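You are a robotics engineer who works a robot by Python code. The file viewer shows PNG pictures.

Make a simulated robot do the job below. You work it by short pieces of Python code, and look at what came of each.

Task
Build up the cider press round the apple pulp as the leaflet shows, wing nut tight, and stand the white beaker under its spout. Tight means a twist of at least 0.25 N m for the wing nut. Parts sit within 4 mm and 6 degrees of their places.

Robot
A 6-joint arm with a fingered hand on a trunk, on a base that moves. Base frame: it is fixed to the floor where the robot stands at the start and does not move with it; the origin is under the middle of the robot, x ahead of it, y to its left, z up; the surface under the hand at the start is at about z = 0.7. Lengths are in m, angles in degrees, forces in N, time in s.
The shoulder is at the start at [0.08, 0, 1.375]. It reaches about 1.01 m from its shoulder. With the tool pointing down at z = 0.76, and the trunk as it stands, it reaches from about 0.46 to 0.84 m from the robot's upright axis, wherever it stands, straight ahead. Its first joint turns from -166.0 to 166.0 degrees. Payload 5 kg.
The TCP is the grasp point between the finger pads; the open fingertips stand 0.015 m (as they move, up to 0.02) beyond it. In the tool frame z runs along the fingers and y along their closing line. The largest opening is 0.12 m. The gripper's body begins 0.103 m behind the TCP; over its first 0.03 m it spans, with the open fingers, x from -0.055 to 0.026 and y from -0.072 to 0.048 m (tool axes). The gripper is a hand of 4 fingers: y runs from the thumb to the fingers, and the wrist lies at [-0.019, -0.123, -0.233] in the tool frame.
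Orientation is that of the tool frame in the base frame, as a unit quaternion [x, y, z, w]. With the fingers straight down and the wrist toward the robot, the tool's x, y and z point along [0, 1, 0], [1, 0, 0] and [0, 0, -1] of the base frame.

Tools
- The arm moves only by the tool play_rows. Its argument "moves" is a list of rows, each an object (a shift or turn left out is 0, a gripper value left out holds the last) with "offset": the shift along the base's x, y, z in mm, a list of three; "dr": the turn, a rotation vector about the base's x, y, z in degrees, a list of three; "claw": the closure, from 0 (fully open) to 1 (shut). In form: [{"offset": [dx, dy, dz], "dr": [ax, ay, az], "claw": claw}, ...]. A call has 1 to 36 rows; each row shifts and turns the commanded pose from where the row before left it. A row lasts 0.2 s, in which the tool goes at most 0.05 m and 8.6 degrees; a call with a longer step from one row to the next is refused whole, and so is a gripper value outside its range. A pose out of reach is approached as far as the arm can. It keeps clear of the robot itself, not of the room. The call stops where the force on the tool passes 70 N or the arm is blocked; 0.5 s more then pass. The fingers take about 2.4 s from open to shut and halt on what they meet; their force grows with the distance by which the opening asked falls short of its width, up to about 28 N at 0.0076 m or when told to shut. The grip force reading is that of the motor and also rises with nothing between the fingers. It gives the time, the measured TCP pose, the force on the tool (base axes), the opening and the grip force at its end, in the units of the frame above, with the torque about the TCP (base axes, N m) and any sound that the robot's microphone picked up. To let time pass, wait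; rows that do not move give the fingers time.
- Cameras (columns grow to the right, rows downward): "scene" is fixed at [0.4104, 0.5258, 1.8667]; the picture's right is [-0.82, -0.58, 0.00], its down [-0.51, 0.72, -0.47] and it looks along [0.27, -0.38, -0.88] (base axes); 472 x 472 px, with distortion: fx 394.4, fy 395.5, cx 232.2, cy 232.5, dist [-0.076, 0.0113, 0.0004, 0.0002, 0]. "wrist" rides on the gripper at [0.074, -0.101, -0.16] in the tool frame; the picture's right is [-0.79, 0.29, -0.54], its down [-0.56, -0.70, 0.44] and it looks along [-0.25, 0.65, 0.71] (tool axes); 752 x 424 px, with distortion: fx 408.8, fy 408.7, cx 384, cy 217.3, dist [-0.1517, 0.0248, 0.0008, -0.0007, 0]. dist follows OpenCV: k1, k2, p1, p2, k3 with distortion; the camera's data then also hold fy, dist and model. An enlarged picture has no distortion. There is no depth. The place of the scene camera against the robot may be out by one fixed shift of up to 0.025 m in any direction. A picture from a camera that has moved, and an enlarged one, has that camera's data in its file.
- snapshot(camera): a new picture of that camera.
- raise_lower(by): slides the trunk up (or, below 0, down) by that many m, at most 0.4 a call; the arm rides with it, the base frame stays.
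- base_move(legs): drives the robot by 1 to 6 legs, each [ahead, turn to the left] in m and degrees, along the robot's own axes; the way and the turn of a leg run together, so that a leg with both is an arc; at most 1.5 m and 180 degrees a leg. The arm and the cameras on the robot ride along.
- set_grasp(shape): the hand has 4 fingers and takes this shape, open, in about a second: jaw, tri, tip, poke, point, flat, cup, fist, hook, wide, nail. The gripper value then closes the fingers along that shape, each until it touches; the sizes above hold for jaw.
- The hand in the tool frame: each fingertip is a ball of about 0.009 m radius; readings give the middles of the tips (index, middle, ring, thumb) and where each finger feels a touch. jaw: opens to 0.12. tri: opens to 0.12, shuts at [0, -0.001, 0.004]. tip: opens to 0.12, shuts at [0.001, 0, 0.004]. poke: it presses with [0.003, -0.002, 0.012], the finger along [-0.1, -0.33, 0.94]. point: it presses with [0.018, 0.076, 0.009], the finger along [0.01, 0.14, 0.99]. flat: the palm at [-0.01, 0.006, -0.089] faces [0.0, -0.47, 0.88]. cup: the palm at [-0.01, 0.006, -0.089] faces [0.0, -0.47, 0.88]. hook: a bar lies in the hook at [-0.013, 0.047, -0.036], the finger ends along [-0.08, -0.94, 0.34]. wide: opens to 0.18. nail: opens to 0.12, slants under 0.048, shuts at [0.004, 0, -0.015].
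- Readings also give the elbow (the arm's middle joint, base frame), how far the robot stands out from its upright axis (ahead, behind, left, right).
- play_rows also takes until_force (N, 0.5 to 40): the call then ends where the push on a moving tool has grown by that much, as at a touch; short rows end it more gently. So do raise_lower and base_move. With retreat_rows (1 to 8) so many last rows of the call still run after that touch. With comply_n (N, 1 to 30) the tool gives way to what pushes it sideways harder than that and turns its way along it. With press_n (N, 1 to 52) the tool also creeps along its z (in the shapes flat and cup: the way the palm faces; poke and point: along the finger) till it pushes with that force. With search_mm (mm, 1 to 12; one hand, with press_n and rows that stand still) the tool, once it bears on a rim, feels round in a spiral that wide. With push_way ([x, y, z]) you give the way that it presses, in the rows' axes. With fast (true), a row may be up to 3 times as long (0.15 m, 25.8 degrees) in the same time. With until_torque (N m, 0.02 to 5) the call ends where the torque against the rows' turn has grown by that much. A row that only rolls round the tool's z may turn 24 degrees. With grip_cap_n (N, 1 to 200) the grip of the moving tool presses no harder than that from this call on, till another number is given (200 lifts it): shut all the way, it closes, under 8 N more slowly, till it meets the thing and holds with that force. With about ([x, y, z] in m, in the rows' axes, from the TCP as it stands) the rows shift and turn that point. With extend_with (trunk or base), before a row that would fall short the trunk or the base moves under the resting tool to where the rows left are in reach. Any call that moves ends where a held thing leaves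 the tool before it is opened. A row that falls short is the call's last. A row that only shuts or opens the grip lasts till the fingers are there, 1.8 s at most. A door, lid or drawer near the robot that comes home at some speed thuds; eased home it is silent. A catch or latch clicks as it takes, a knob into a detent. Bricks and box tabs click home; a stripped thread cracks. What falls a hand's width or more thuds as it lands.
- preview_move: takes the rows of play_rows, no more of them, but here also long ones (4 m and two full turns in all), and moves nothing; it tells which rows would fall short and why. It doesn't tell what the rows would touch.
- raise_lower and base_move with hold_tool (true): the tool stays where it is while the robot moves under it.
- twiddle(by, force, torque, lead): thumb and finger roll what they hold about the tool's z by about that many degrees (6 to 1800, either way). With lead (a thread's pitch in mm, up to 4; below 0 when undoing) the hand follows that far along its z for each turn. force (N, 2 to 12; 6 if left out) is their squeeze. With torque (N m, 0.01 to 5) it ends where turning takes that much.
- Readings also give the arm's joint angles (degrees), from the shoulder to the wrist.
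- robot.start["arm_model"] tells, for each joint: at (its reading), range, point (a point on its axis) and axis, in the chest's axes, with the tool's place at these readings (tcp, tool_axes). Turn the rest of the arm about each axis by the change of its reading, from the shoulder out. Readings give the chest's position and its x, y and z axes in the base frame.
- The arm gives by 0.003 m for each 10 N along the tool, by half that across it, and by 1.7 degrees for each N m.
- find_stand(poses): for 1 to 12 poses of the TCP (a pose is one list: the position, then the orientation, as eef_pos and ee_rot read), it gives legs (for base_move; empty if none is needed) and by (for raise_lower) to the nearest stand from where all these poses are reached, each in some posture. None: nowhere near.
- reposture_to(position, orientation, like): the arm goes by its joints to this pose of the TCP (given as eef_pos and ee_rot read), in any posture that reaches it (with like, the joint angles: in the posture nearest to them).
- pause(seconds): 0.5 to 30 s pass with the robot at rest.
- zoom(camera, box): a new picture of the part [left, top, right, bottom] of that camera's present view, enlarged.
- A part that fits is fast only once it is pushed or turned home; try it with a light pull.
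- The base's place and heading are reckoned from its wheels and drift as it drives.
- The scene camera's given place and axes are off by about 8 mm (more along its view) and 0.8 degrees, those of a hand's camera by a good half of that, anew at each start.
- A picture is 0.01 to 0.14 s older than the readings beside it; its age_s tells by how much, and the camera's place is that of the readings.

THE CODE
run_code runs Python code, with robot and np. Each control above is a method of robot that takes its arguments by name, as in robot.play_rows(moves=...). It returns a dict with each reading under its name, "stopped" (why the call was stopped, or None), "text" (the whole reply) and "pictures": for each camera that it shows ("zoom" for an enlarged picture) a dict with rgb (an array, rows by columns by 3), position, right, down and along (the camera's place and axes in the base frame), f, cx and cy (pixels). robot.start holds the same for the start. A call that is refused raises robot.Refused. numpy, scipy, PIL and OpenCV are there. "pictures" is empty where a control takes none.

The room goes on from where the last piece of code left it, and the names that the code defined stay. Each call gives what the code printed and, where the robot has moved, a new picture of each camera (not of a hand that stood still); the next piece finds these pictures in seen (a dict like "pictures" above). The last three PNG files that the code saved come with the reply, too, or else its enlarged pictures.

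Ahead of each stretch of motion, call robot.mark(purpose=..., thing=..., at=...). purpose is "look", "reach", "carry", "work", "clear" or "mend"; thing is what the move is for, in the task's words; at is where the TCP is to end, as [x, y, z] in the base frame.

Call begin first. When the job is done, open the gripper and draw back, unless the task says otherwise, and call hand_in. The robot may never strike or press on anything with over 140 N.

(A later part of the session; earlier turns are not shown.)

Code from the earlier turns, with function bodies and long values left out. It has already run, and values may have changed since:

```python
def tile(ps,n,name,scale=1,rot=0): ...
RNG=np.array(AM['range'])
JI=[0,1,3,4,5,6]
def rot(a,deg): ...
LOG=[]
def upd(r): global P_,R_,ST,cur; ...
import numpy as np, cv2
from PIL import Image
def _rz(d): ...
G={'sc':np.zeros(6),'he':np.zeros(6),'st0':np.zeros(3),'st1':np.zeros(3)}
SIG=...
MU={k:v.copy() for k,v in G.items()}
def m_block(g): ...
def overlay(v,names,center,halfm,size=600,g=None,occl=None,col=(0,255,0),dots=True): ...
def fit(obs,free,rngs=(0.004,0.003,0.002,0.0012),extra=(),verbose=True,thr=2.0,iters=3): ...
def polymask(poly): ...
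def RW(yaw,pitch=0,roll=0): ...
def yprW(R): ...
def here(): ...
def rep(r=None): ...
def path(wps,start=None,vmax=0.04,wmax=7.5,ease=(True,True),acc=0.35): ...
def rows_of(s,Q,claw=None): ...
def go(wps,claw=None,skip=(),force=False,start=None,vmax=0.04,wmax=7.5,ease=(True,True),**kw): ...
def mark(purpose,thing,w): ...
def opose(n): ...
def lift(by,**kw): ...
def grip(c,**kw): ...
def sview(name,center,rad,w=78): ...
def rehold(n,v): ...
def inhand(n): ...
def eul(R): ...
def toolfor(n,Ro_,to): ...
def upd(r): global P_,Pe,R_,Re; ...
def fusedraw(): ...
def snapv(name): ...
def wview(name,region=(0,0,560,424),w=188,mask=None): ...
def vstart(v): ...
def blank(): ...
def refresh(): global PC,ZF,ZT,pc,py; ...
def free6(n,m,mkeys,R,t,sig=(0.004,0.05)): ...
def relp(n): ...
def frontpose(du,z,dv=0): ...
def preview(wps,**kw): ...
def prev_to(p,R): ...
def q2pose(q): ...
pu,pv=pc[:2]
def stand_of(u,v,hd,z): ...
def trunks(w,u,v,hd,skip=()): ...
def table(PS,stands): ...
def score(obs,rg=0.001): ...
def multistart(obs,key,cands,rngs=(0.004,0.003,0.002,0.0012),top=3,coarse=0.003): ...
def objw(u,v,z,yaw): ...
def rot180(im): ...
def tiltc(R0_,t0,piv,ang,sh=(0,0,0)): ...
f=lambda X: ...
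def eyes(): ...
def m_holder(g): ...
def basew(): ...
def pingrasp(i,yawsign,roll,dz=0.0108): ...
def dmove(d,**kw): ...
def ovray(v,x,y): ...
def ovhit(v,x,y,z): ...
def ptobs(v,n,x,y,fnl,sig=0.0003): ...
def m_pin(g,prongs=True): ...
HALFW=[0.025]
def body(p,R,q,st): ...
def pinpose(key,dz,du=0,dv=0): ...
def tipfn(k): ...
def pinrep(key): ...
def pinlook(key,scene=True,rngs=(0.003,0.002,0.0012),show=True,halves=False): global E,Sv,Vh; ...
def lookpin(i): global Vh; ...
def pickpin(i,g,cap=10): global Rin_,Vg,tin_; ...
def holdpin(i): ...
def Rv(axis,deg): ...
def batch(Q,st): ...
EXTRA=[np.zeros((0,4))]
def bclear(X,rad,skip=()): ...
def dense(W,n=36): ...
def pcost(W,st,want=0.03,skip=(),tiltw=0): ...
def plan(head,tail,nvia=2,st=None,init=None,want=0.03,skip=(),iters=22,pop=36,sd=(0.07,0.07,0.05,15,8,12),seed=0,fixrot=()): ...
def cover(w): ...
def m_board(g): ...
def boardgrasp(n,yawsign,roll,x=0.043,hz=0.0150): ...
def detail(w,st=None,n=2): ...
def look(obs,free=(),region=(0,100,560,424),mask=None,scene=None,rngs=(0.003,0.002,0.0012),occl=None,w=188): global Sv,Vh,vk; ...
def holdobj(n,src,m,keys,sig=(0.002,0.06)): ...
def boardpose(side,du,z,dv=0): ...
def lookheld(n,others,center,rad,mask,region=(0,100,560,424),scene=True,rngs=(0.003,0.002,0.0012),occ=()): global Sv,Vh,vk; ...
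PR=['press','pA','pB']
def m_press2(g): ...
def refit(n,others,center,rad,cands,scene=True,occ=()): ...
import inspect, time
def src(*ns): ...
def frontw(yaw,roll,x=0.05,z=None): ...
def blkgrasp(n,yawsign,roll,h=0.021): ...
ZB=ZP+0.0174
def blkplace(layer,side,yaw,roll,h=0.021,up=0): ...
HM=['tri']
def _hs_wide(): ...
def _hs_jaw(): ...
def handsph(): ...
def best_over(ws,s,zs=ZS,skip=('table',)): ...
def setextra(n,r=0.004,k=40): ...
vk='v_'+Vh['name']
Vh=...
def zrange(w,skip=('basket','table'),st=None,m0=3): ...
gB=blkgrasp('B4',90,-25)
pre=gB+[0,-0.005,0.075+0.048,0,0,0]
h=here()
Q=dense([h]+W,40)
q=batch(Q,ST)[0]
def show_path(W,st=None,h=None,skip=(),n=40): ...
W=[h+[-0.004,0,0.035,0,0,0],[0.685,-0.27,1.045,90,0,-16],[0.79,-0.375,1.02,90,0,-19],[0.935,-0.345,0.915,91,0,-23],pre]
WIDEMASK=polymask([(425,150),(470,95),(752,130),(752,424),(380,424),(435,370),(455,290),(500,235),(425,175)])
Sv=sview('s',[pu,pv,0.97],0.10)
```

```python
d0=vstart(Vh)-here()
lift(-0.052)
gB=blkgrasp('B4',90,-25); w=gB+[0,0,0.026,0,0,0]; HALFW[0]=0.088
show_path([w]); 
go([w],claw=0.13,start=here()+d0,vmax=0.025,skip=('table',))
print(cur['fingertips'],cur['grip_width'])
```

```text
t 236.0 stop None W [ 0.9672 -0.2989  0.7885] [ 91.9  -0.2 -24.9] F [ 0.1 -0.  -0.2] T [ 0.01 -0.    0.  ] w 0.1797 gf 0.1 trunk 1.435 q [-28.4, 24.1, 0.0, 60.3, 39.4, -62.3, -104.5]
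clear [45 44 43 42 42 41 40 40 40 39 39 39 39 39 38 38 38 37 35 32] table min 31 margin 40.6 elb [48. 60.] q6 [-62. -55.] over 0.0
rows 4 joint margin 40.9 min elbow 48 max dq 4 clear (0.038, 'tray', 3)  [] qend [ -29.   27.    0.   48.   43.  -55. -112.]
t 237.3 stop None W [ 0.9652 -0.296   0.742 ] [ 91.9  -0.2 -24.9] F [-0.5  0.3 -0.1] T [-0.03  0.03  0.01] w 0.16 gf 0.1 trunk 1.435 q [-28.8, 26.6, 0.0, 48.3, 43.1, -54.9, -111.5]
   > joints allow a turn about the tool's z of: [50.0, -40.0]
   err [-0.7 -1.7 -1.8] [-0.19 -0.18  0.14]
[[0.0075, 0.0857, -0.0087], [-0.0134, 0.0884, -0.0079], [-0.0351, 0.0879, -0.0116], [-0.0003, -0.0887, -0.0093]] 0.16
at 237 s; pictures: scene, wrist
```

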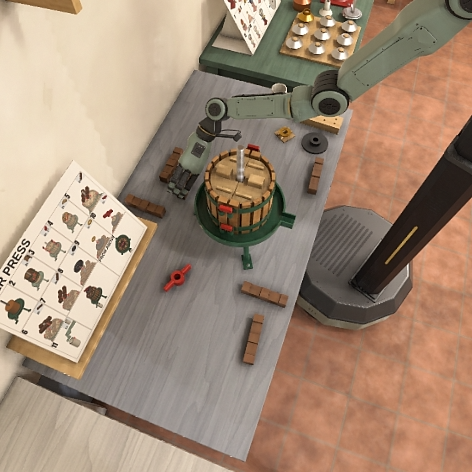

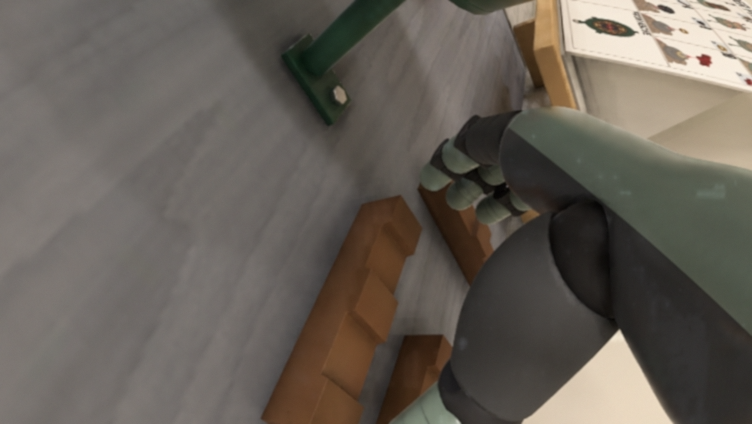

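```python
def blkgrasp(n,yawsign,roll,h=0.022,pt=(-0.003,-0.001,-0.001)):
    R,t=opose(n); a=np.degrees(G[n][2]); a=a+180*np.round((yawsign-a)/180)
    return np.r_[t+[0,0,h]-RW(a,0,roll)@pt,a,0,roll]
WIDEMASK2=polymask([(405,165),(470,100),(752,130),(752,424),(370,424),(435,365),(455,290),(480,235),(415,195)])
look(['B4','B5'],region=(230,160,460,424),mask=WIDEMASK2,w=150); blank()
gB=blkgrasp('B4',90,-25,h=0.0215); print(gB,vstart(Vh))
go([gB],start=vstart(Vh),vmax=0.02,skip=('table',))
look(['B4'],region=(230,160,460,424),mask=WIDEMASK2,w=150); print(vstart(Vh)-gB)
```

```text
h89/B4:55/70,0.05 h89/B5:11/50,0.16
   v_h89 [ 0.0001  0.0006  0.0007  0.0007 -0.0006  0.0004] +- [0.5 0.5 0.6 1.8 1.8 1.7]
[  0.9641  -0.2933   0.7197  92.0829   0.     -25.    ] [  0.9653  -0.2953   0.7429  91.9173  -0.1417 -24.8984]
rows 3 joint margin 38.2 min elbow 40 max dq 4 clear (0.036, 'tray', 2)  [] qend [ -29.   29.    0.   40.   47.  -51. -117.]
t 238.4 stop None W [ 0.9635 -0.2928  0.7209] [ 92.3   0.2 -25.1] F [ 0.1 -1.2 -0.1] T [ 0.01 -0.02 -0.02] w 0.1561 gf 0.2 trunk 1.435 q [-28.9, 28.9, 0.0, 40.0, 46.9, -50.8, -117.4]
   > joints allow a turn about the tool's z of: [60.0, -20.0]
   err [-0.6  0.5  1.2] [ 0.22  0.24 -0.1 ]
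h90/B4:46/64,0.07
   v_h90 [ 0.0004 -0.0001  0.      0.0001 -0.0002 -0.0001] +- [0.6 0.6 0.6 1.8 1.9 1.8]
[-0.0002  0.0005  0.0012  0.2143  0.2483 -0.1083]
at 238 s; pictures: scene, wrist, z.png
```

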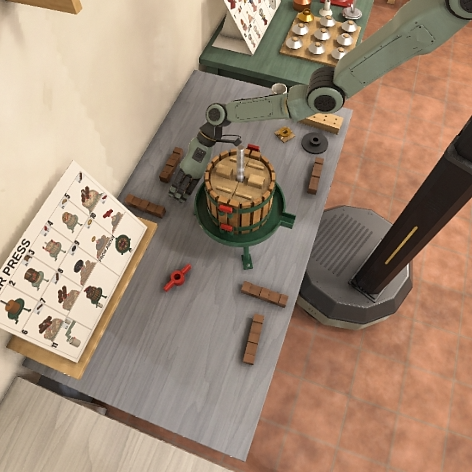

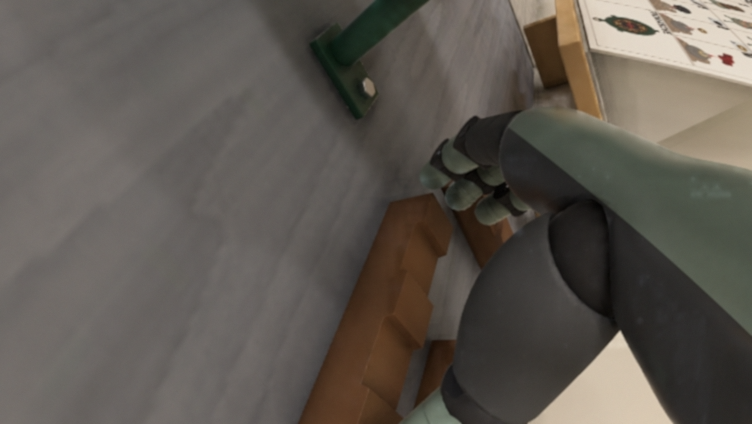

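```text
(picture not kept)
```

```python
upd(robot.play_rows(moves=[dmove([0,0,-1.2],claw=0.28),{'claw':0.28}],grip_cap_n=12)); rep(); print(cur['fingertips'])
holdobj('hK','B4',m_block,['blk'])
WIDEMASK3=polymask([(400,175),(430,130),(470,100),(752,130),(752,424),(360,424),(425,360),(450,290),(470,240),(410,205)])
vprev=vk
Vh=wview('h%d'%len(LOG),(230,160,460,424),w=150,mask=WIDEMASK3); rehold('hK',Vh); vk='v_'+Vh['name']; G[vk]=G[vprev].copy()
fit([(Vh,'hK',['hK'])],['hK'],rngs=(0.003,0.002,0.0012))
Rin,tin=inhand('hK'); print(np.round((np.array(cur['fingertips'])-tin)@Rin,4)); R,t=opose('hK'); print(eul(R),t)
Image.fromarray(overlay(Vh,['hK'],opose('B4')[1]+[0,0.02,0.02],0.07,700)).save('a.png')
```

```text
t 239.2 stop None W [ 0.9638 -0.2928  0.7199] [ 92.3   0.2 -25.1] F [0.  0.  0.6] T [ 0.   -0.03  0.01] w 0.1439 gf 10.6 trunk 1.435 q [-28.9, 29.1, 0.0, 39.5, 47.1, -50.6, -117.7]
   > touch: [-, [-0.0139, 0.0698, 0.0], -, -]
   > joints allow a turn about the tool's z of: [60.0, -20.0]
[[0.0079, 0.0799, -0.0029], [-0.0138, 0.0778, 0.0002], [-0.0352, 0.0762, -0.0039], [0.0003, -0.083, -0.0051]]
in hand [ 0.0063 -0.0016  0.0187]
h91/hK:40/58,0.05
   hK [-0.0007 -0.0005 -0.0007  0.0076  0.0003  0.0104] +- [ 0.5  0.9  1.1 15.  15.9  8.1]
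[[-0.0817 -0.0123  0.0184]
 [-0.08    0.0087  0.0248]
 [-0.0786  0.0264  0.0376]
 [ 0.0811 -0.0036  0.0226]]
[-88.64  -0.14  -0.02] [ 0.9668 -0.2948  0.7014]
at 239 s; pictures: scene, wrist, a.png
```

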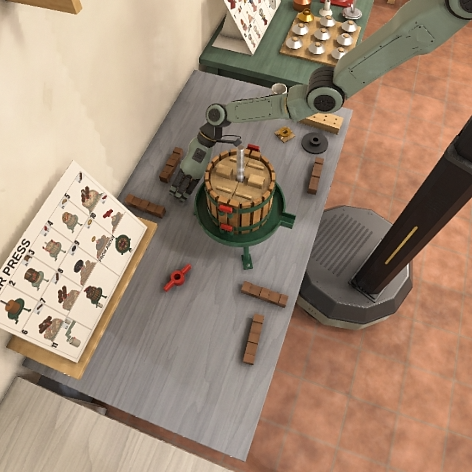

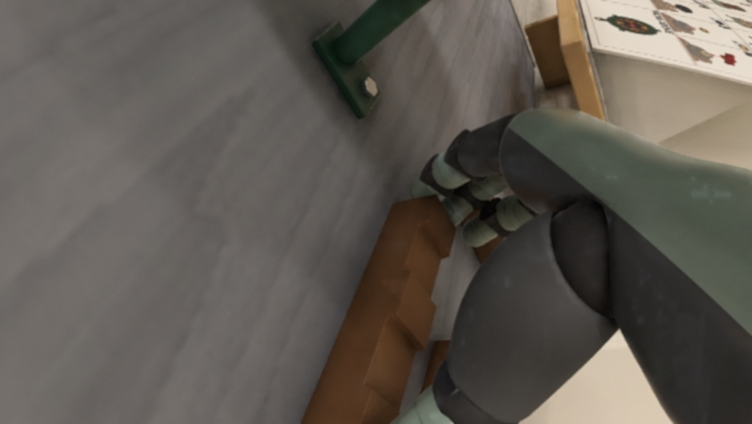

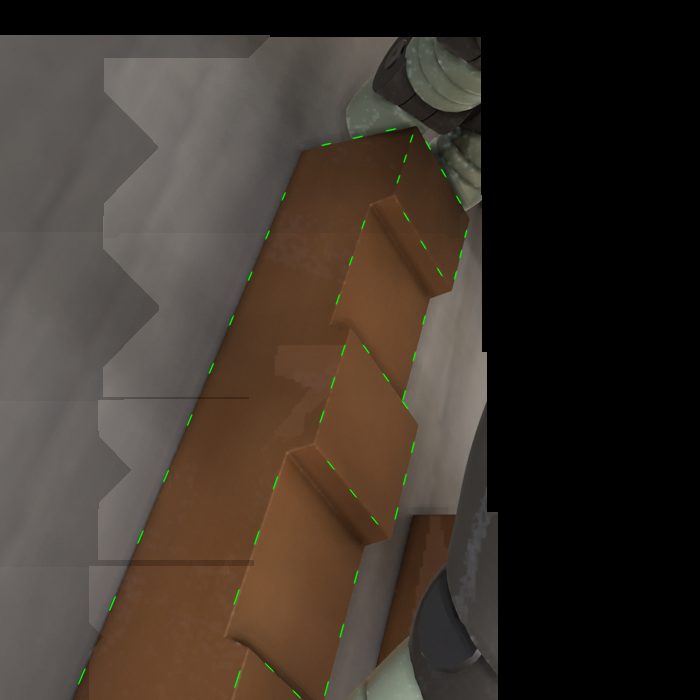

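```python
r=robot.snapshot(camera='wrist'); print(r['text']); blank()
```

```text
taken
at 239 s; pictures: z.png
```

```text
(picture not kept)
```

```python
upd(robot.pause(seconds=0.5)); rep(); print(cur['fingertips']); print(np.round((np.array(cur['fingertips'])-tin)@Rin,4))
def blkpose(layer,side,up=0,d=(0,0),yaw=None):
    # tool pose that puts the held block at its place
    Rin,tin=inhand('hK'); z=ZB+[0,0.0244,0.0488][layer-1]; o=[0,side*0.030] if layer!=2 else [side*0.030,0]
    base=(0 if layer!=2 else 90); want=base if yaw is None else yaw; best=None
    for a in (base,base+180):
        w=toolfor('hK',_rz(a+LY),np.r_[LC,0]+_rz(LY)@[o[0]+d[0],o[1]+d[1],z+up]); e=abs((w[3]-want+180)%360-180)
        if best is None or e<best[0]: best=(e,w)
    return best[1]
LC=np.array([pu+0.0003,pv+0.0006]); LY=0.1
print(blkpose(1,1,0.006))
```

```text
t 239.8 stop None W [ 0.9645 -0.2939  0.7205] [ 92.3   0.2 -25.1] F [-1.  -0.8  2.9] T [-0.01  0.05  0.07] w 0.1359 gf 11.8 trunk 1.435 q [-28.8, 29.1, 0.0, 39.6, 47.1, -50.7, -117.7]
   > mean force: [-0.58, -0.53, 0.99]
   > touch: [[0.0067, 0.0704, -0.0092], [-0.014, 0.0696, 0.0008], -, [0.0014, -0.0691, -0.0084]]
[[0.0082, 0.077, -0.0014], [-0.0151, 0.076, 0.0008], [-0.0352, 0.071, 0.0001], [0.0012, -0.0778, -0.0032]]
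[[-0.0789 -0.0119  0.0169]
 [-0.0782  0.0102  0.0248]
 [-0.0734  0.0281  0.0339]
 [ 0.0759 -0.0037  0.0206]]
[  0.74    -0.164    0.9924   1.0769   0.3483 -25.1538]
at 240 s; pictures: scene, wrist
```

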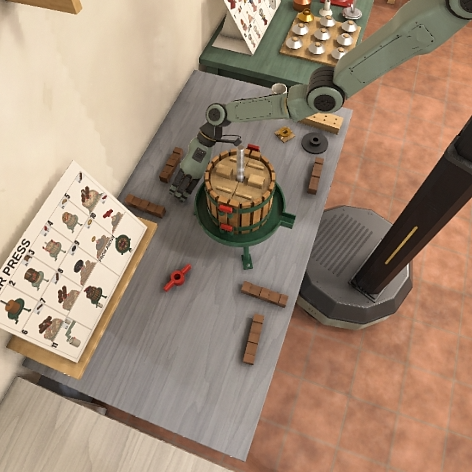

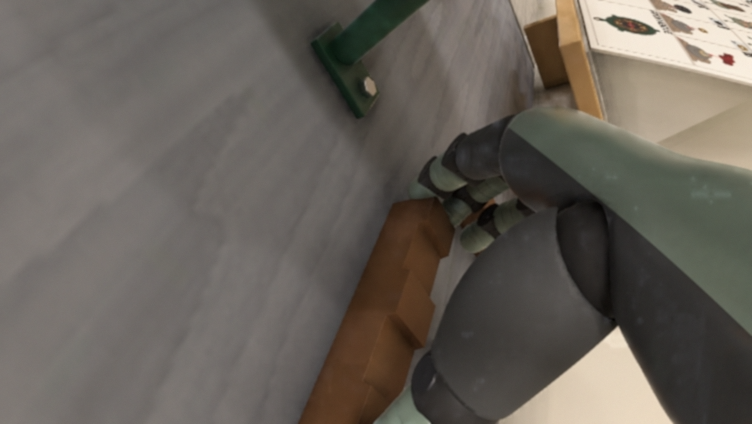

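```python
mark('carry','block',blkpose(1,1,0.006))
lift(0.055); print(cur['fingertips'])
WIDEMASK3=polymask([(400,175),(430,130),(470,100),(752,130),(752,424),(360,424),(405,360),(440,280),(455,240),(410,205)])
def inhandlook(n,mask,region=(230,160,460,424),center=None,rad=0.08):
    global Vh,vk
    Vh=wview('h%d'%len(LOG),region,w=150,mask=mask); rehold(n,Vh); vk='v_'+Vh['name']
    fit([(Vh,n,[n])],[n],rngs=(0.003,0.002,0.0012)); R,t=opose(n); print(n,eul(R),t)
    Image.fromarray(overlay(Vh,[n],t+[0,0,0.015] if center is None else center,rad,700)).save('a.png')
inhandlook('hK',WIDEMASK3)
Rin,tin=inhand('hK'); print(np.round((np.array(cur['fingertips'])-tin)@Rin,4)); print(blkpose(1,1,0.006))
```

```text
t 241.1 stop None W [ 0.9646 -0.2928  0.7735] [ 92.3   0.3 -25.1] F [ 1.2 -0.4 -0.9] T [-0.03  0.02  0.  ] w 0.1345 gf 11.6 trunk 1.491 q [-28.9, 29.3, 0.0, 38.9, 47.4, -50.3, -118.0]
   > touch: [[0.0023, 0.0677, 0.0053], [-0.0161, 0.0715, 0.0004], [-0.0296, 0.0698, 0.003], [-0.0003, -0.0684, -0.0036]]
[[0.0083, 0.0687, 0.0031], [-0.016, 0.0781, 0.0012], [-0.0359, 0.0688, -0.0006], [0.0013, -0.0754, -0.0019]]
h93/hK:30/46,0.16
   hK [-0.0032 -0.0001  0.0002  0.0609 -0.1457  0.0688] +- [ 0.7  1.2  1.5 22.7 18.   9.4]
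hK [-93.17  -1.02   8.31] [ 0.9725 -0.2949  0.7556]
[[-0.0693 -0.0185  0.016 ]
 [-0.0804  0.0032  0.0252]
 [-0.0725  0.0225  0.0324]
 [ 0.0739 -0.0003  0.0177]]
[  0.7394  -0.1613   0.9927   5.2786   2.0542 -16.8738]
at 241 s; pictures: scene, wrist, a.png
```

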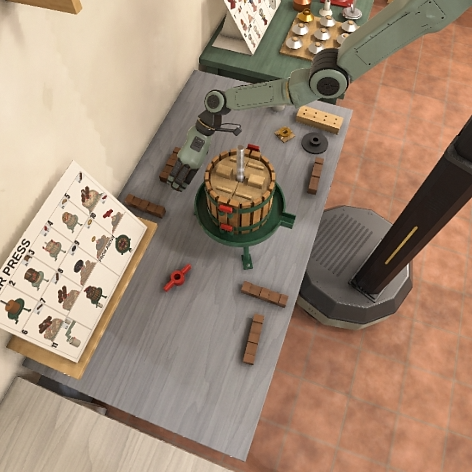

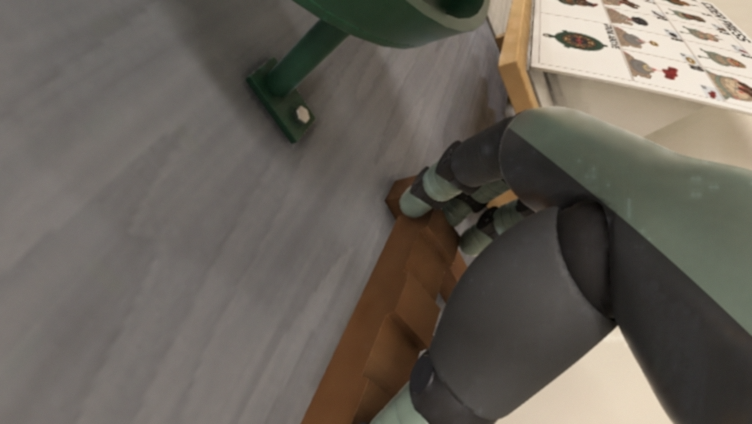

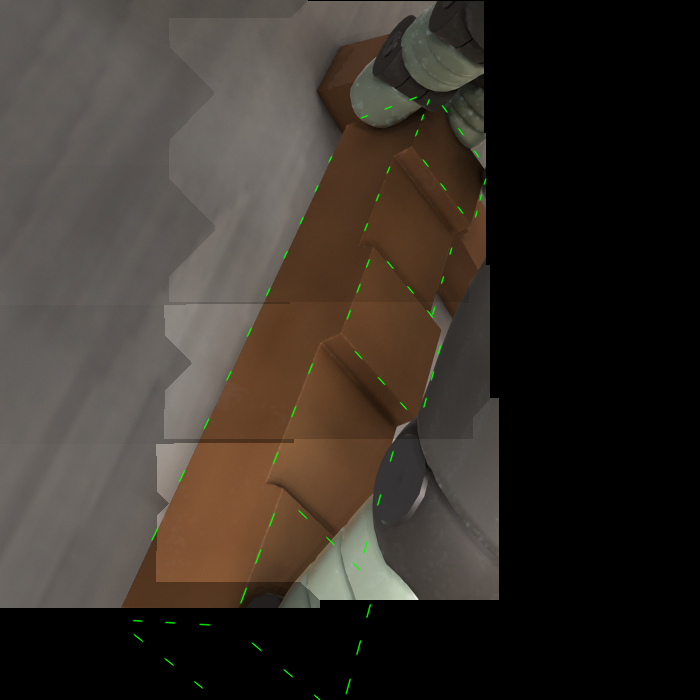

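```python
R,t=opose('hK'); Sv=sview('s',t+[0,0,0.03],0.10)
fit([(Vh,'hK',['hK']),(Sv,'hK',['hK'])],['hK'],rngs=(0.002,0.0012)); R,t=opose('hK'); print(eul(R),t)
Rin,tin=inhand('hK'); print(np.round((np.array(cur['fingertips'])-tin)@Rin,4))
tile([overlay(Sv,['hK'],t+[0,0,0.03],0.10,800),overlay(Vh,['hK'],t+R@[-0.06,0,0.02],0.035,800)],2,'a.png')
```

```text
h93/hK:31/46,0.19 s/hK:22/70,0.46
   hK [-0.0034  0.0004  0.0008  0.0565 -0.14    0.0676] +- [ 0.3  0.7  0.8 18.3 15.   6.2]
[-92.98  -0.85   7.97] [ 0.9729 -0.2944  0.7551]
[[-0.0688 -0.0187  0.0161]
 [-0.0799  0.0031  0.0254]
 [-0.072   0.0223  0.0327]
 [ 0.0744 -0.0009  0.0184]]
at 241 s; pictures: a.png
```

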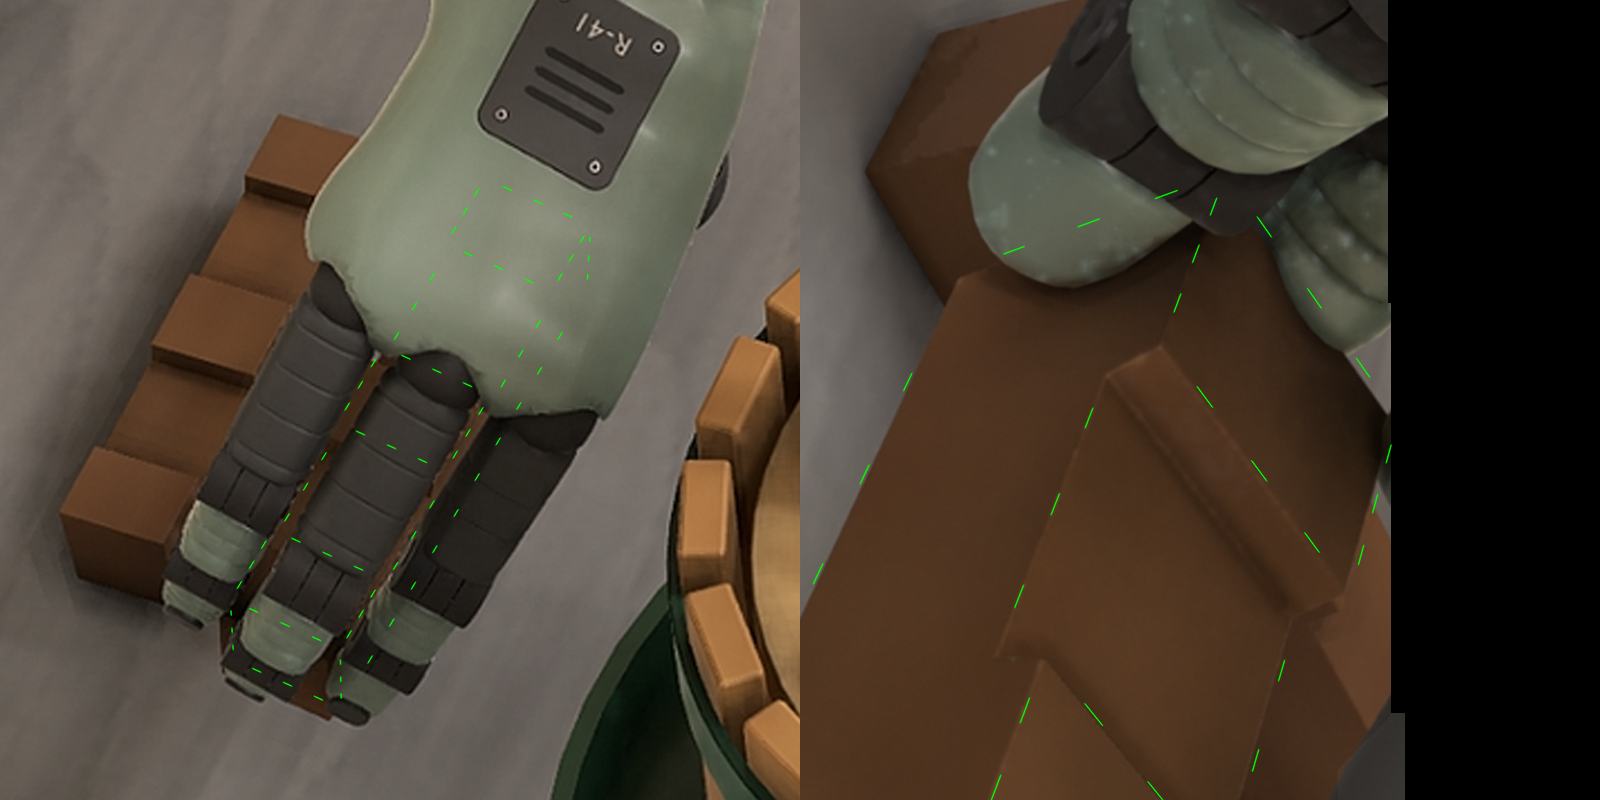

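```python
def _hs_wide():
    h=HALFW[0]; S=[]
    for xt,xb,dz in ((0.008,0.015,0),(-0.015,-0.012,0.001),(-0.036,-0.04,-0.002)):
        S+=[(xb,0.04,-0.09,0.015),((xt+xb)/2,0.04+(h-0.04)*0.6+0.005,-0.05,0.012),(xt,h-0.001,-0.022+dz,0.0105),(xt,h,-0.001+dz,0.0095)]
    S+=[(0,-h,-0.002,0.0095),(0.002,-h+0.002,-0.022,0.012),(0.006,-0.04-(h-0.04)*0.6,-0.052,0.017),(0.008,-0.045,-0.085,0.021),(-0.015,0.01,-0.118,0.034),(-0.038,-0.02,-0.125,0.022),(0.005,0.015,-0.11,0.022),(-0.041,0.008,-0.102,0.015),(-0.043,0.028,-0.095,0.015)]
    return np.array(S)
s_=inspect.getsource(batch).replace("[[0,HALFW[0],0.004,0.009],[0,-HALFW[0],0.004,0.009]]","[[0,HALFW[0],0.004 if HM[0]!='wide' else -0.002,0.009],[0,-HALFW[0],0.004 if HM[0]!='wide' else -0.002,0.009]]"); exec(s_,globals())
HALFW[0]=0.078; setextra('hK',0.0,30); RNG[3,1]=139
def tiltpose(w,droll,pivot):
    # roll the tool further about the line through pivot along the tool's y
    R=RW(*w[3:]); D=rot(R[:,1],droll); return np.r_[pivot+D@(w[:3]-pivot),yprW(D@R)]
def L1l(up,dv=0.001,dr=-6): 
    w=blkpose(1,1,up,(0,dv)); return tiltpose(w,dr,np.r_[LC[0],LC[1]+0.03+dv,ZB+up])
for up in (0.006,0.03): print(L1l(up),detail(L1l(up),n=3))
wA=L1l(0.032,0.008); h=here()
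inits={'front':[[0.90,-0.40,0.98,92,0,-24],[0.70,-0.34,1.04,90,0,-23],[0.665,-0.17,1.04,55,0,-23]],
       'back':[[0.96,-0.29,0.97,88,0,-20],[0.88,-0.2,1.06,60,0,-15],[0.80,-0.12,1.05,25,0,-20]]}
WW={}
for k,i in inits.items():
    print(k); WW[k]=plan([h,h+[0,-0.005,0.04,0,0,0]],[wA+[0,0.008,0.012,3,0,0],wA],nvia=3,init=i,want=0.03,iters=25,fixrot=(4,)); show_path(WW[k])
```

```text
[  0.7388  -0.1579   0.9925   5.1298   1.826  -23.1931] [(-7.7, 'basket', 31), (4.5, 'spindle', 25), (22.7, 'pulp', 52)]
[  0.7388  -0.1579   1.0165   5.1298   1.826  -23.1931] [(4.5, 'spindle', 25), (16.3, 'basket', 31), (46.7, 'pulp', 52)]
front
cost 46.9 over 0.000 margin 5.3 q6max -50 clear mm [37 65 76 78 62 38 37 31 38 40 43 41 38 37 35 33 30 19] spindle
[[  0.884  -0.377   1.003  86.483   0.    -32.061]
 [  0.735  -0.367   1.04   97.593   0.    -23.249]
 [  0.594  -0.09    1.038 110.594   0.    -11.311]]
clear [37 62 76 78 74 46 36 38 37 38 40 43 42 39 38 37 35 33 28 19] spindle min 11 margin 5.4 elb [ 39. 134.] q6 [-108.  -50.] over 0.0
back
cost 25.5 over 0.000 margin 11.5 q6max -50 clear mm [37 51 62 70 44 44 65 44 37 47 38 36 42 44 35 31 28 17] spindle
[[  0.971  -0.229   0.892  76.639   0.    -18.574]
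 [  0.911  -0.118   1.019  51.867   0.    -12.757]
 [  0.833  -0.103   1.044  29.745   0.    -16.634]]
clear [37 50 59 76 53 41 51 59 41 38 48 39 35 39 44 39 33 30 26 17] spindle min 11 margin 11.5 elb [ 39. 103.] q6 [-103.  -50.] over 0.0
at 241 s; pictures: none, as the robot has not moved
```

```python
W=[h+[0,0,0.04,0,0,0],[0.965,-0.225,0.91,77,0,-20],[0.905,-0.122,1.025,50,0,-16],[0.82,-0.11,1.045,26,0.5,-18],wA+[0.008,0.012,0.010,4,0,0],wA]
def safe(W,minc=0.008,skip=(),tailfree=0,headfree=0):
    Q=dense([here()]+list(W),80); q,ov,X,rad,_,_=batch(Q,ST); c,nm=bclear(X,rad,skip); m=np.minimum(q[:,JI]-RNG[JI,0],RNG[JI,1]-q[:,JI]).min(1)
    cc=c[headfree:len(c)-tailfree]; show_path(W,skip=skip)
    t=robot.preview_move(moves=rows_of(*path(W))[:36])['text']
    ok=cc.min()>minc and m.min()>1 and ov.max()<0.004 and t.startswith('every row')
    if not ok: print(t); raise RuntimeError('not safe')
safe(W)
go(W,force=True,vmax=0.035,wmax=6.5)
lookheld('hK',PR+['pH1','pH2'],[pu,pv+0.03,0.99],0.11,WIDEMASK3,region=(0,0,560,424)); print(cur['fingertips'])
```

```text
clear [37 48 57 73 60 45 52 62 36 29 43 38 36 40 44 33 30 29 27 16] spindle min 11 margin 11.5 elb [ 39. 101.] q6 [-103.  -50.] over 0.0
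rows 19 joint margin 11.5 min elbow 44 max dq 12 clear (0.028, 'spindle', 8)  [] qend [ -80.   17.    0.  101.  -45. -103.   30.]
t 245.4 stop None W [ 0.7383 -0.1521  1.018 ] [  5.4   2.  -23. ] F [-0.7 -0.1  0. ] T [0.02 0.   0.01] w 0.1302 gf 9.0 trunk 1.491 q [-79.8, 16.7, 0.0, 101.0, -45.2, -103.2, 29.8]
   > touch: [[0.0015, 0.0688, 0.0051], [-0.0141, 0.0725, 0.0018], [-0.0293, 0.0676, 0.0054], [0.0006, -0.0666, -0.0023]]
   > joints allow a turn about the tool's z of: [30.0, -100.0]
   err [-0.4 -1.2 -0.5] [0.23 0.16 0.2 ]
h94/hK:29/48,0.15 h94/press:45/116,0.07 h94/pA:84/143,0.19 h94/pB:130/234,0.18 h94/pH1:20/20,0.11 h94/pH2:13/43,0.10 s/hK:23/70,0.49
   v_h94 [-0.0008  0.0004  0.0003  0.0005 -0.0007 -0.0007] +- [0.3 0.3 0.3 1.1 1.2 1.3]
   hK [-0.0031 -0.0004  0.002   0.0774 -0.1554  0.0798] +- [ 0.3  0.6  0.8 12.5 14.1  5.1]
hK ypr [178.48   0.02   6.64] rel mm [ -1.6  37.4 298. ]
[[0.0082, 0.0689, 0.0028], [-0.014, 0.0786, 0.0019], [-0.035, 0.0663, 0.0008], [0.0027, -0.0751, -0.0009]]
at 245 s; pictures: scene, wrist, a.png
```

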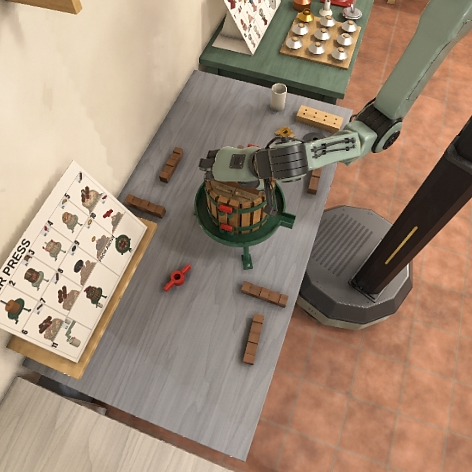

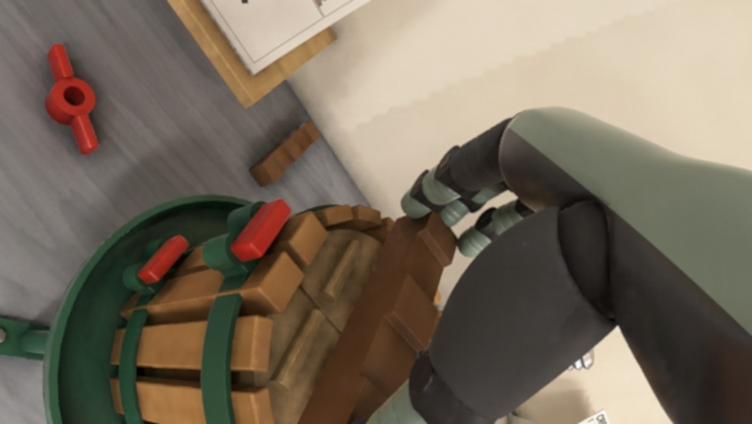

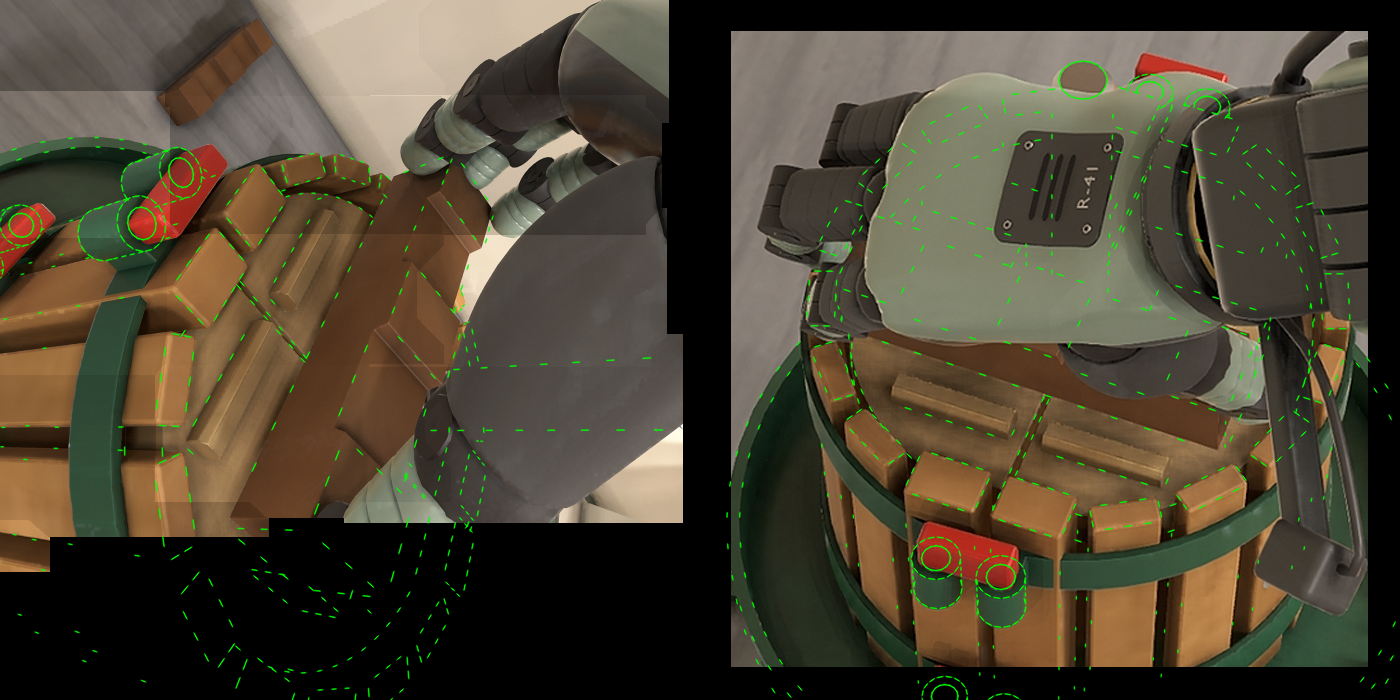

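```python
Rin,tin=inhand('hK'); tp=np.array(cur['fingertips']); print(np.round((tp-tin)@Rin,4))
w=L1l(0.0,0.0005,-4); tw=tp@RW(*w[3:]).T+w[:3]; print(np.round(tw-[pu,pv,0],4),np.hypot(tw[:,0]-pu,tw[:,1]-pv))
up=0.9908-tw[:,2].min(); print(up)
w2=L1l(up,0.0005,-4); w1=L1l(0.024,0.0012,-4.5); print(w2,detail(w2,n=3))
EXTRA[0]=np.zeros((0,4)); print(detail(w2,n=3))
```

```text
[[-0.0695 -0.0201  0.0189]
 [-0.081  -0.0002  0.0265]
 [-0.0706  0.0209  0.0329]
 [ 0.0733 -0.0006  0.0172]]
[[ 0.0696  0.0524  0.9858]
 [ 0.081   0.033   0.9948]
 [ 0.0705  0.0124  1.0026]
 [-0.0732  0.033   0.9843]] [0.0871 0.0875 0.0716 0.0803]
0.006470962095656563
[  0.7395  -0.159    0.9945   6.1916   2.7327 -20.3683] [(-6.5, 'basket', 31), (3.4, 'spindle', 25), (24.5, 'pulp', 52)]
[(3.1, 'basket', 12), (7.3, 'spindle', 19), (34.1, 'pulp', 12)]
at 245 s; pictures: none, as the robot has not moved
```

```python
go([w1,w2],start=vstart(Vh),until_force=3,force=True)
lookheld('hK',PR+['pH1','pH2'],[pu,pv+0.03,0.98],0.11,WIDEMASK3,region=(0,100,560,424)); print(cur['fingertips'])
```

```text
rows 3 joint margin 13.1 min elbow 102 max dq 2 clear (0.003, 'basket', 2)  [] qend [-79.  13.   0. 102. -43. -99.  32.]
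t 246.9 stop None W [ 0.7399 -0.1582  0.995 ] [  5.9   2.4 -20.5] F [-0.5  1.  -1.5] T [ 0.04 -0.    0.  ] w 0.1303 gf 2.9 trunk 1.491 q [-78.6, 13.6, 0.0, 101.8, -42.8, -99.0, 32.2]
   > touch: [[0.0009, 0.0703, 0.006], [-0.014, 0.0692, 0.0031], -, [0.0001, -0.0701, -0.0054]]
   > joints allow a turn about the tool's z of: [40.0, -110.0]
   err [0.5 0.7 0.5] [-0.29 -0.29 -0.15]
h95/hK:31/49,0.21 h95/press:40/110,0.08 h95/pA:77/135,0.20 h95/pB:134/235,0.17 h95/pH1:16/16,0.19 h95/pH2:9/45,0.30 s/hK:26/70,0.32
   v_h95 [-0.0006 -0.0005  0.0005  0.0003 -0.0006 -0.0006] +- [0.3 0.3 0.3 1.1 1.3 1.4]
   hK [-0.0034 -0.0021  0.0027  0.0805 -0.0745  0.0692] +- [ 0.3  0.5  0.8 12.7 13.2  5.7]
hK ypr [179.71  -0.47  -0.46] rel mm [ -1.5  32.1 274.1]
[[0.0077, 0.0701, 0.0029], [-0.0138, 0.0751, 0.0032], [-0.0358, 0.0659, 0.0009], [0.0001, -0.078, -0.0022]]
at 247 s; pictures: scene, wrist, a.png
```

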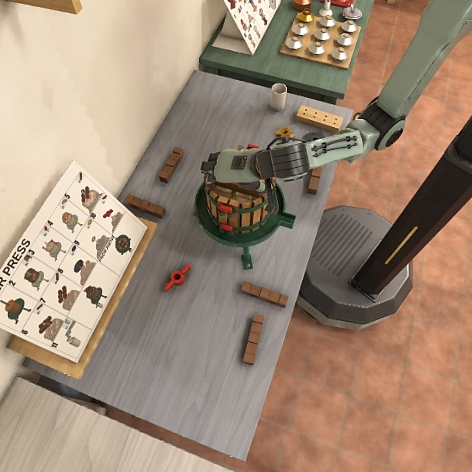

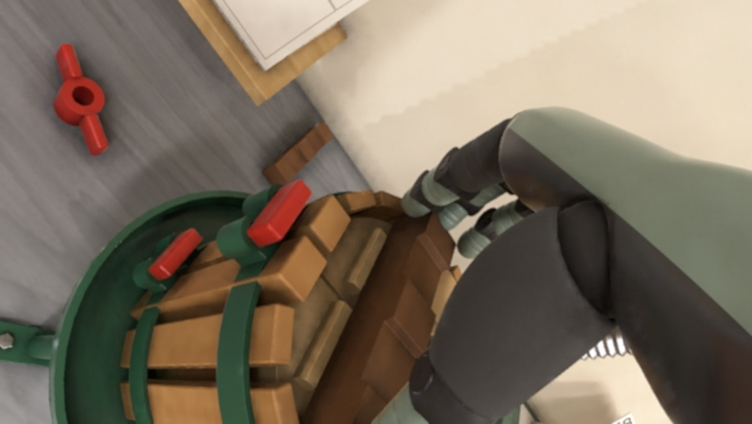

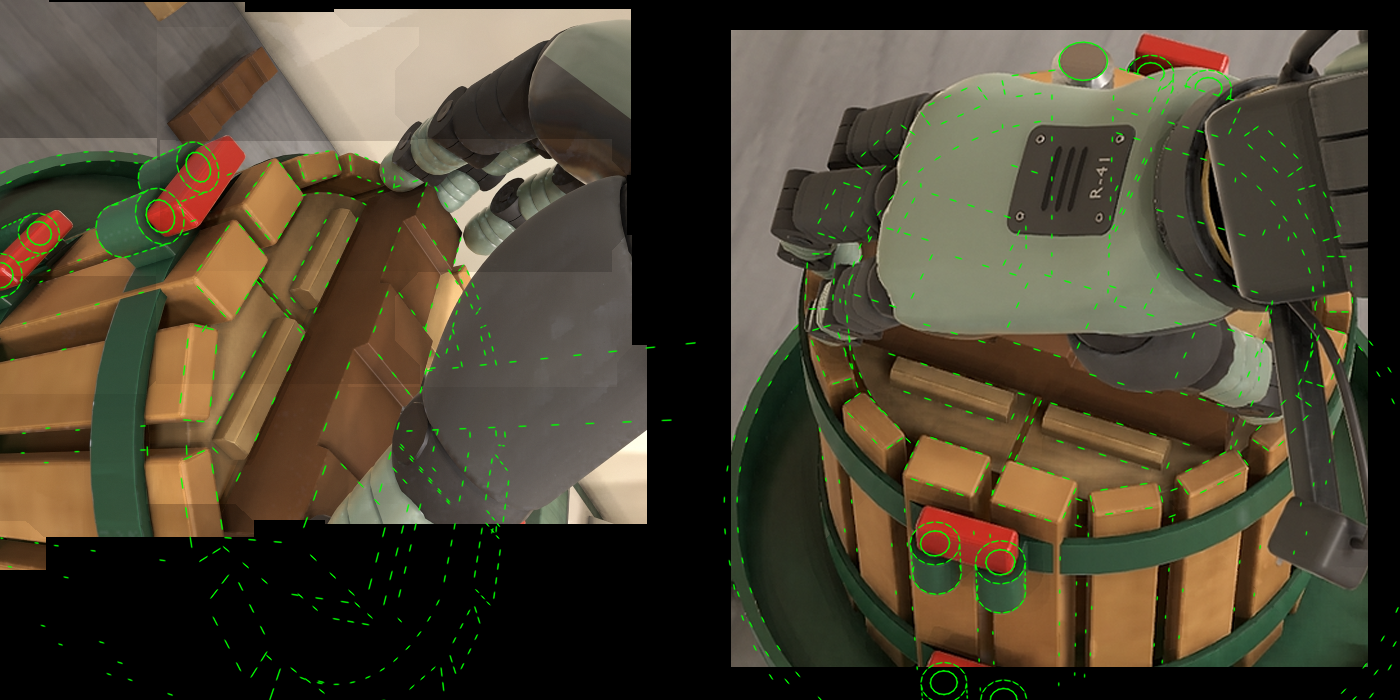

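```python
mark('clear','block',here()+[0,0.02,0.05,0,0,0])
grip(0.14); print(cur['fingertips'])
free6('K1',m_block,['blk'],_rz(180),[pu,pv+0.031,ZB],sig=(0.003,0.04))
Vh=wview('h%d'%len(LOG),(0,100,560,424),mask=WIDEMASK2); vk='v_'+Vh['name']; SIG[vk]=np.r_[[0.0012]*3,[0.002]*3]
oc=PR+['pH1','pH2','K1']; fit([(Vh,k,oc) for k in oc],[vk,'K1'],rngs=(0.003,0.002,0.0012)); relp('K1')
Sv=sview('s',[pu,pv+0.03,0.98],0.11)
tile([overlay(v,oc,[pu,pv+0.03,0.98],0.11,700) for v in (Vh,Sv)],2,'a.png')
```

```text
t 248.6 stop None W [ 0.7399 -0.1585  0.9954] [  5.9   2.5 -20.5] F [-0.5 -0.3  0.4] T [-0.02 -0.01 -0.01] w 0.1548 gf 0.1 trunk 1.491 q [-78.6, 13.6, 0.0, 101.8, -42.9, -99.0, 32.2]
   > mean force: [0.12, 0.15, -0.43]
   > joints allow a turn about the tool's z of: [40.0, -110.0]
[[0.0077, 0.0859, -0.0081], [-0.0144, 0.0862, -0.0071], [-0.0357, 0.0873, -0.0112], [-0.0004, -0.0869, -0.0075]]
h96/press:41/112,0.11 h96/pA:90/143,0.18 h96/pB:133/235,0.19 h96/pH1:30/31,0.19 h96/pH2:13/50,0.24 h96/K1:51/68,0.07
   K1 [ 0.0012 -0.0016  0.0011  0.0019  0.0002 -0.0084] +- [ 1.1  1.1  1.  13.3  8.9  9.5]
K1 ypr [179.05  -0.01  -0.11] rel mm [  1.4  29.4 268.5]
at 249 s; pictures: scene, wrist, a.png
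```

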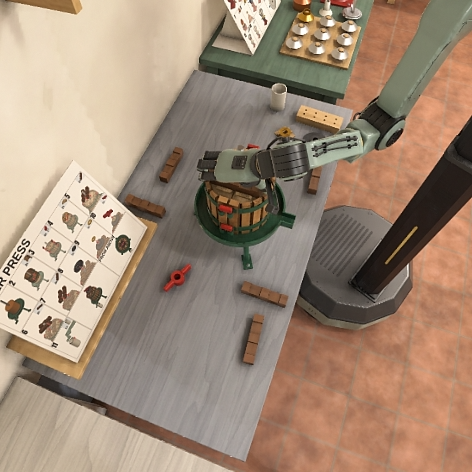

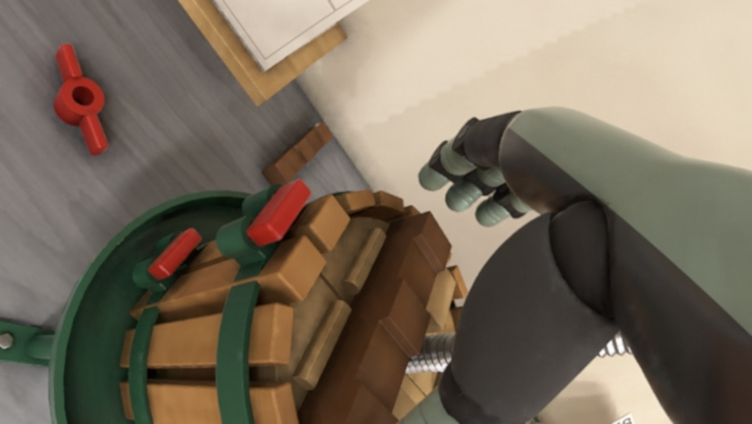

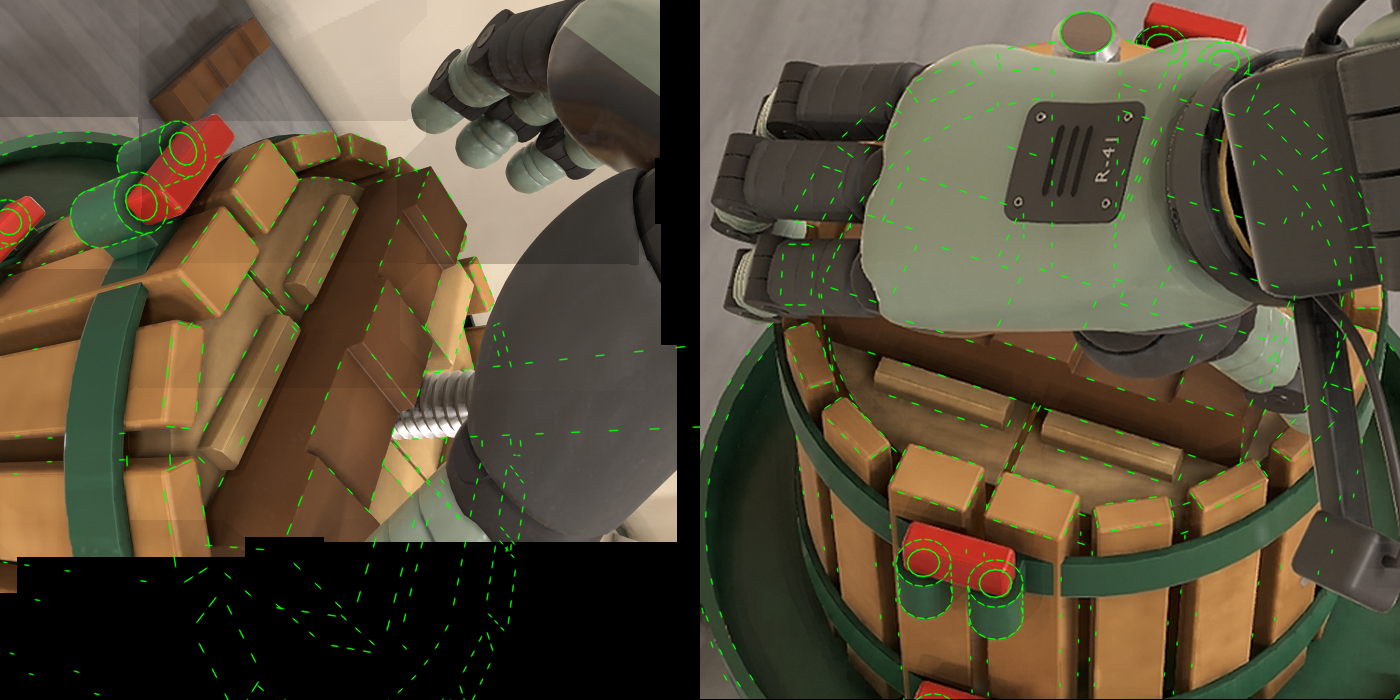

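```python
Vnut=Vh
Sf=sview('sf',[0.64,-0.02,0.71],0.10); im=overlay(Sf,['B2'],[0.64,-0.02,0.71],0.10,900); Image.fromarray(im).save('a.png')
Image.fromarray(overlay(Vh,[],[0.843,0.05,0.72],0.07,800)).save('b.png')
```

```text
at 249 s; pictures: a.png, b.png
```

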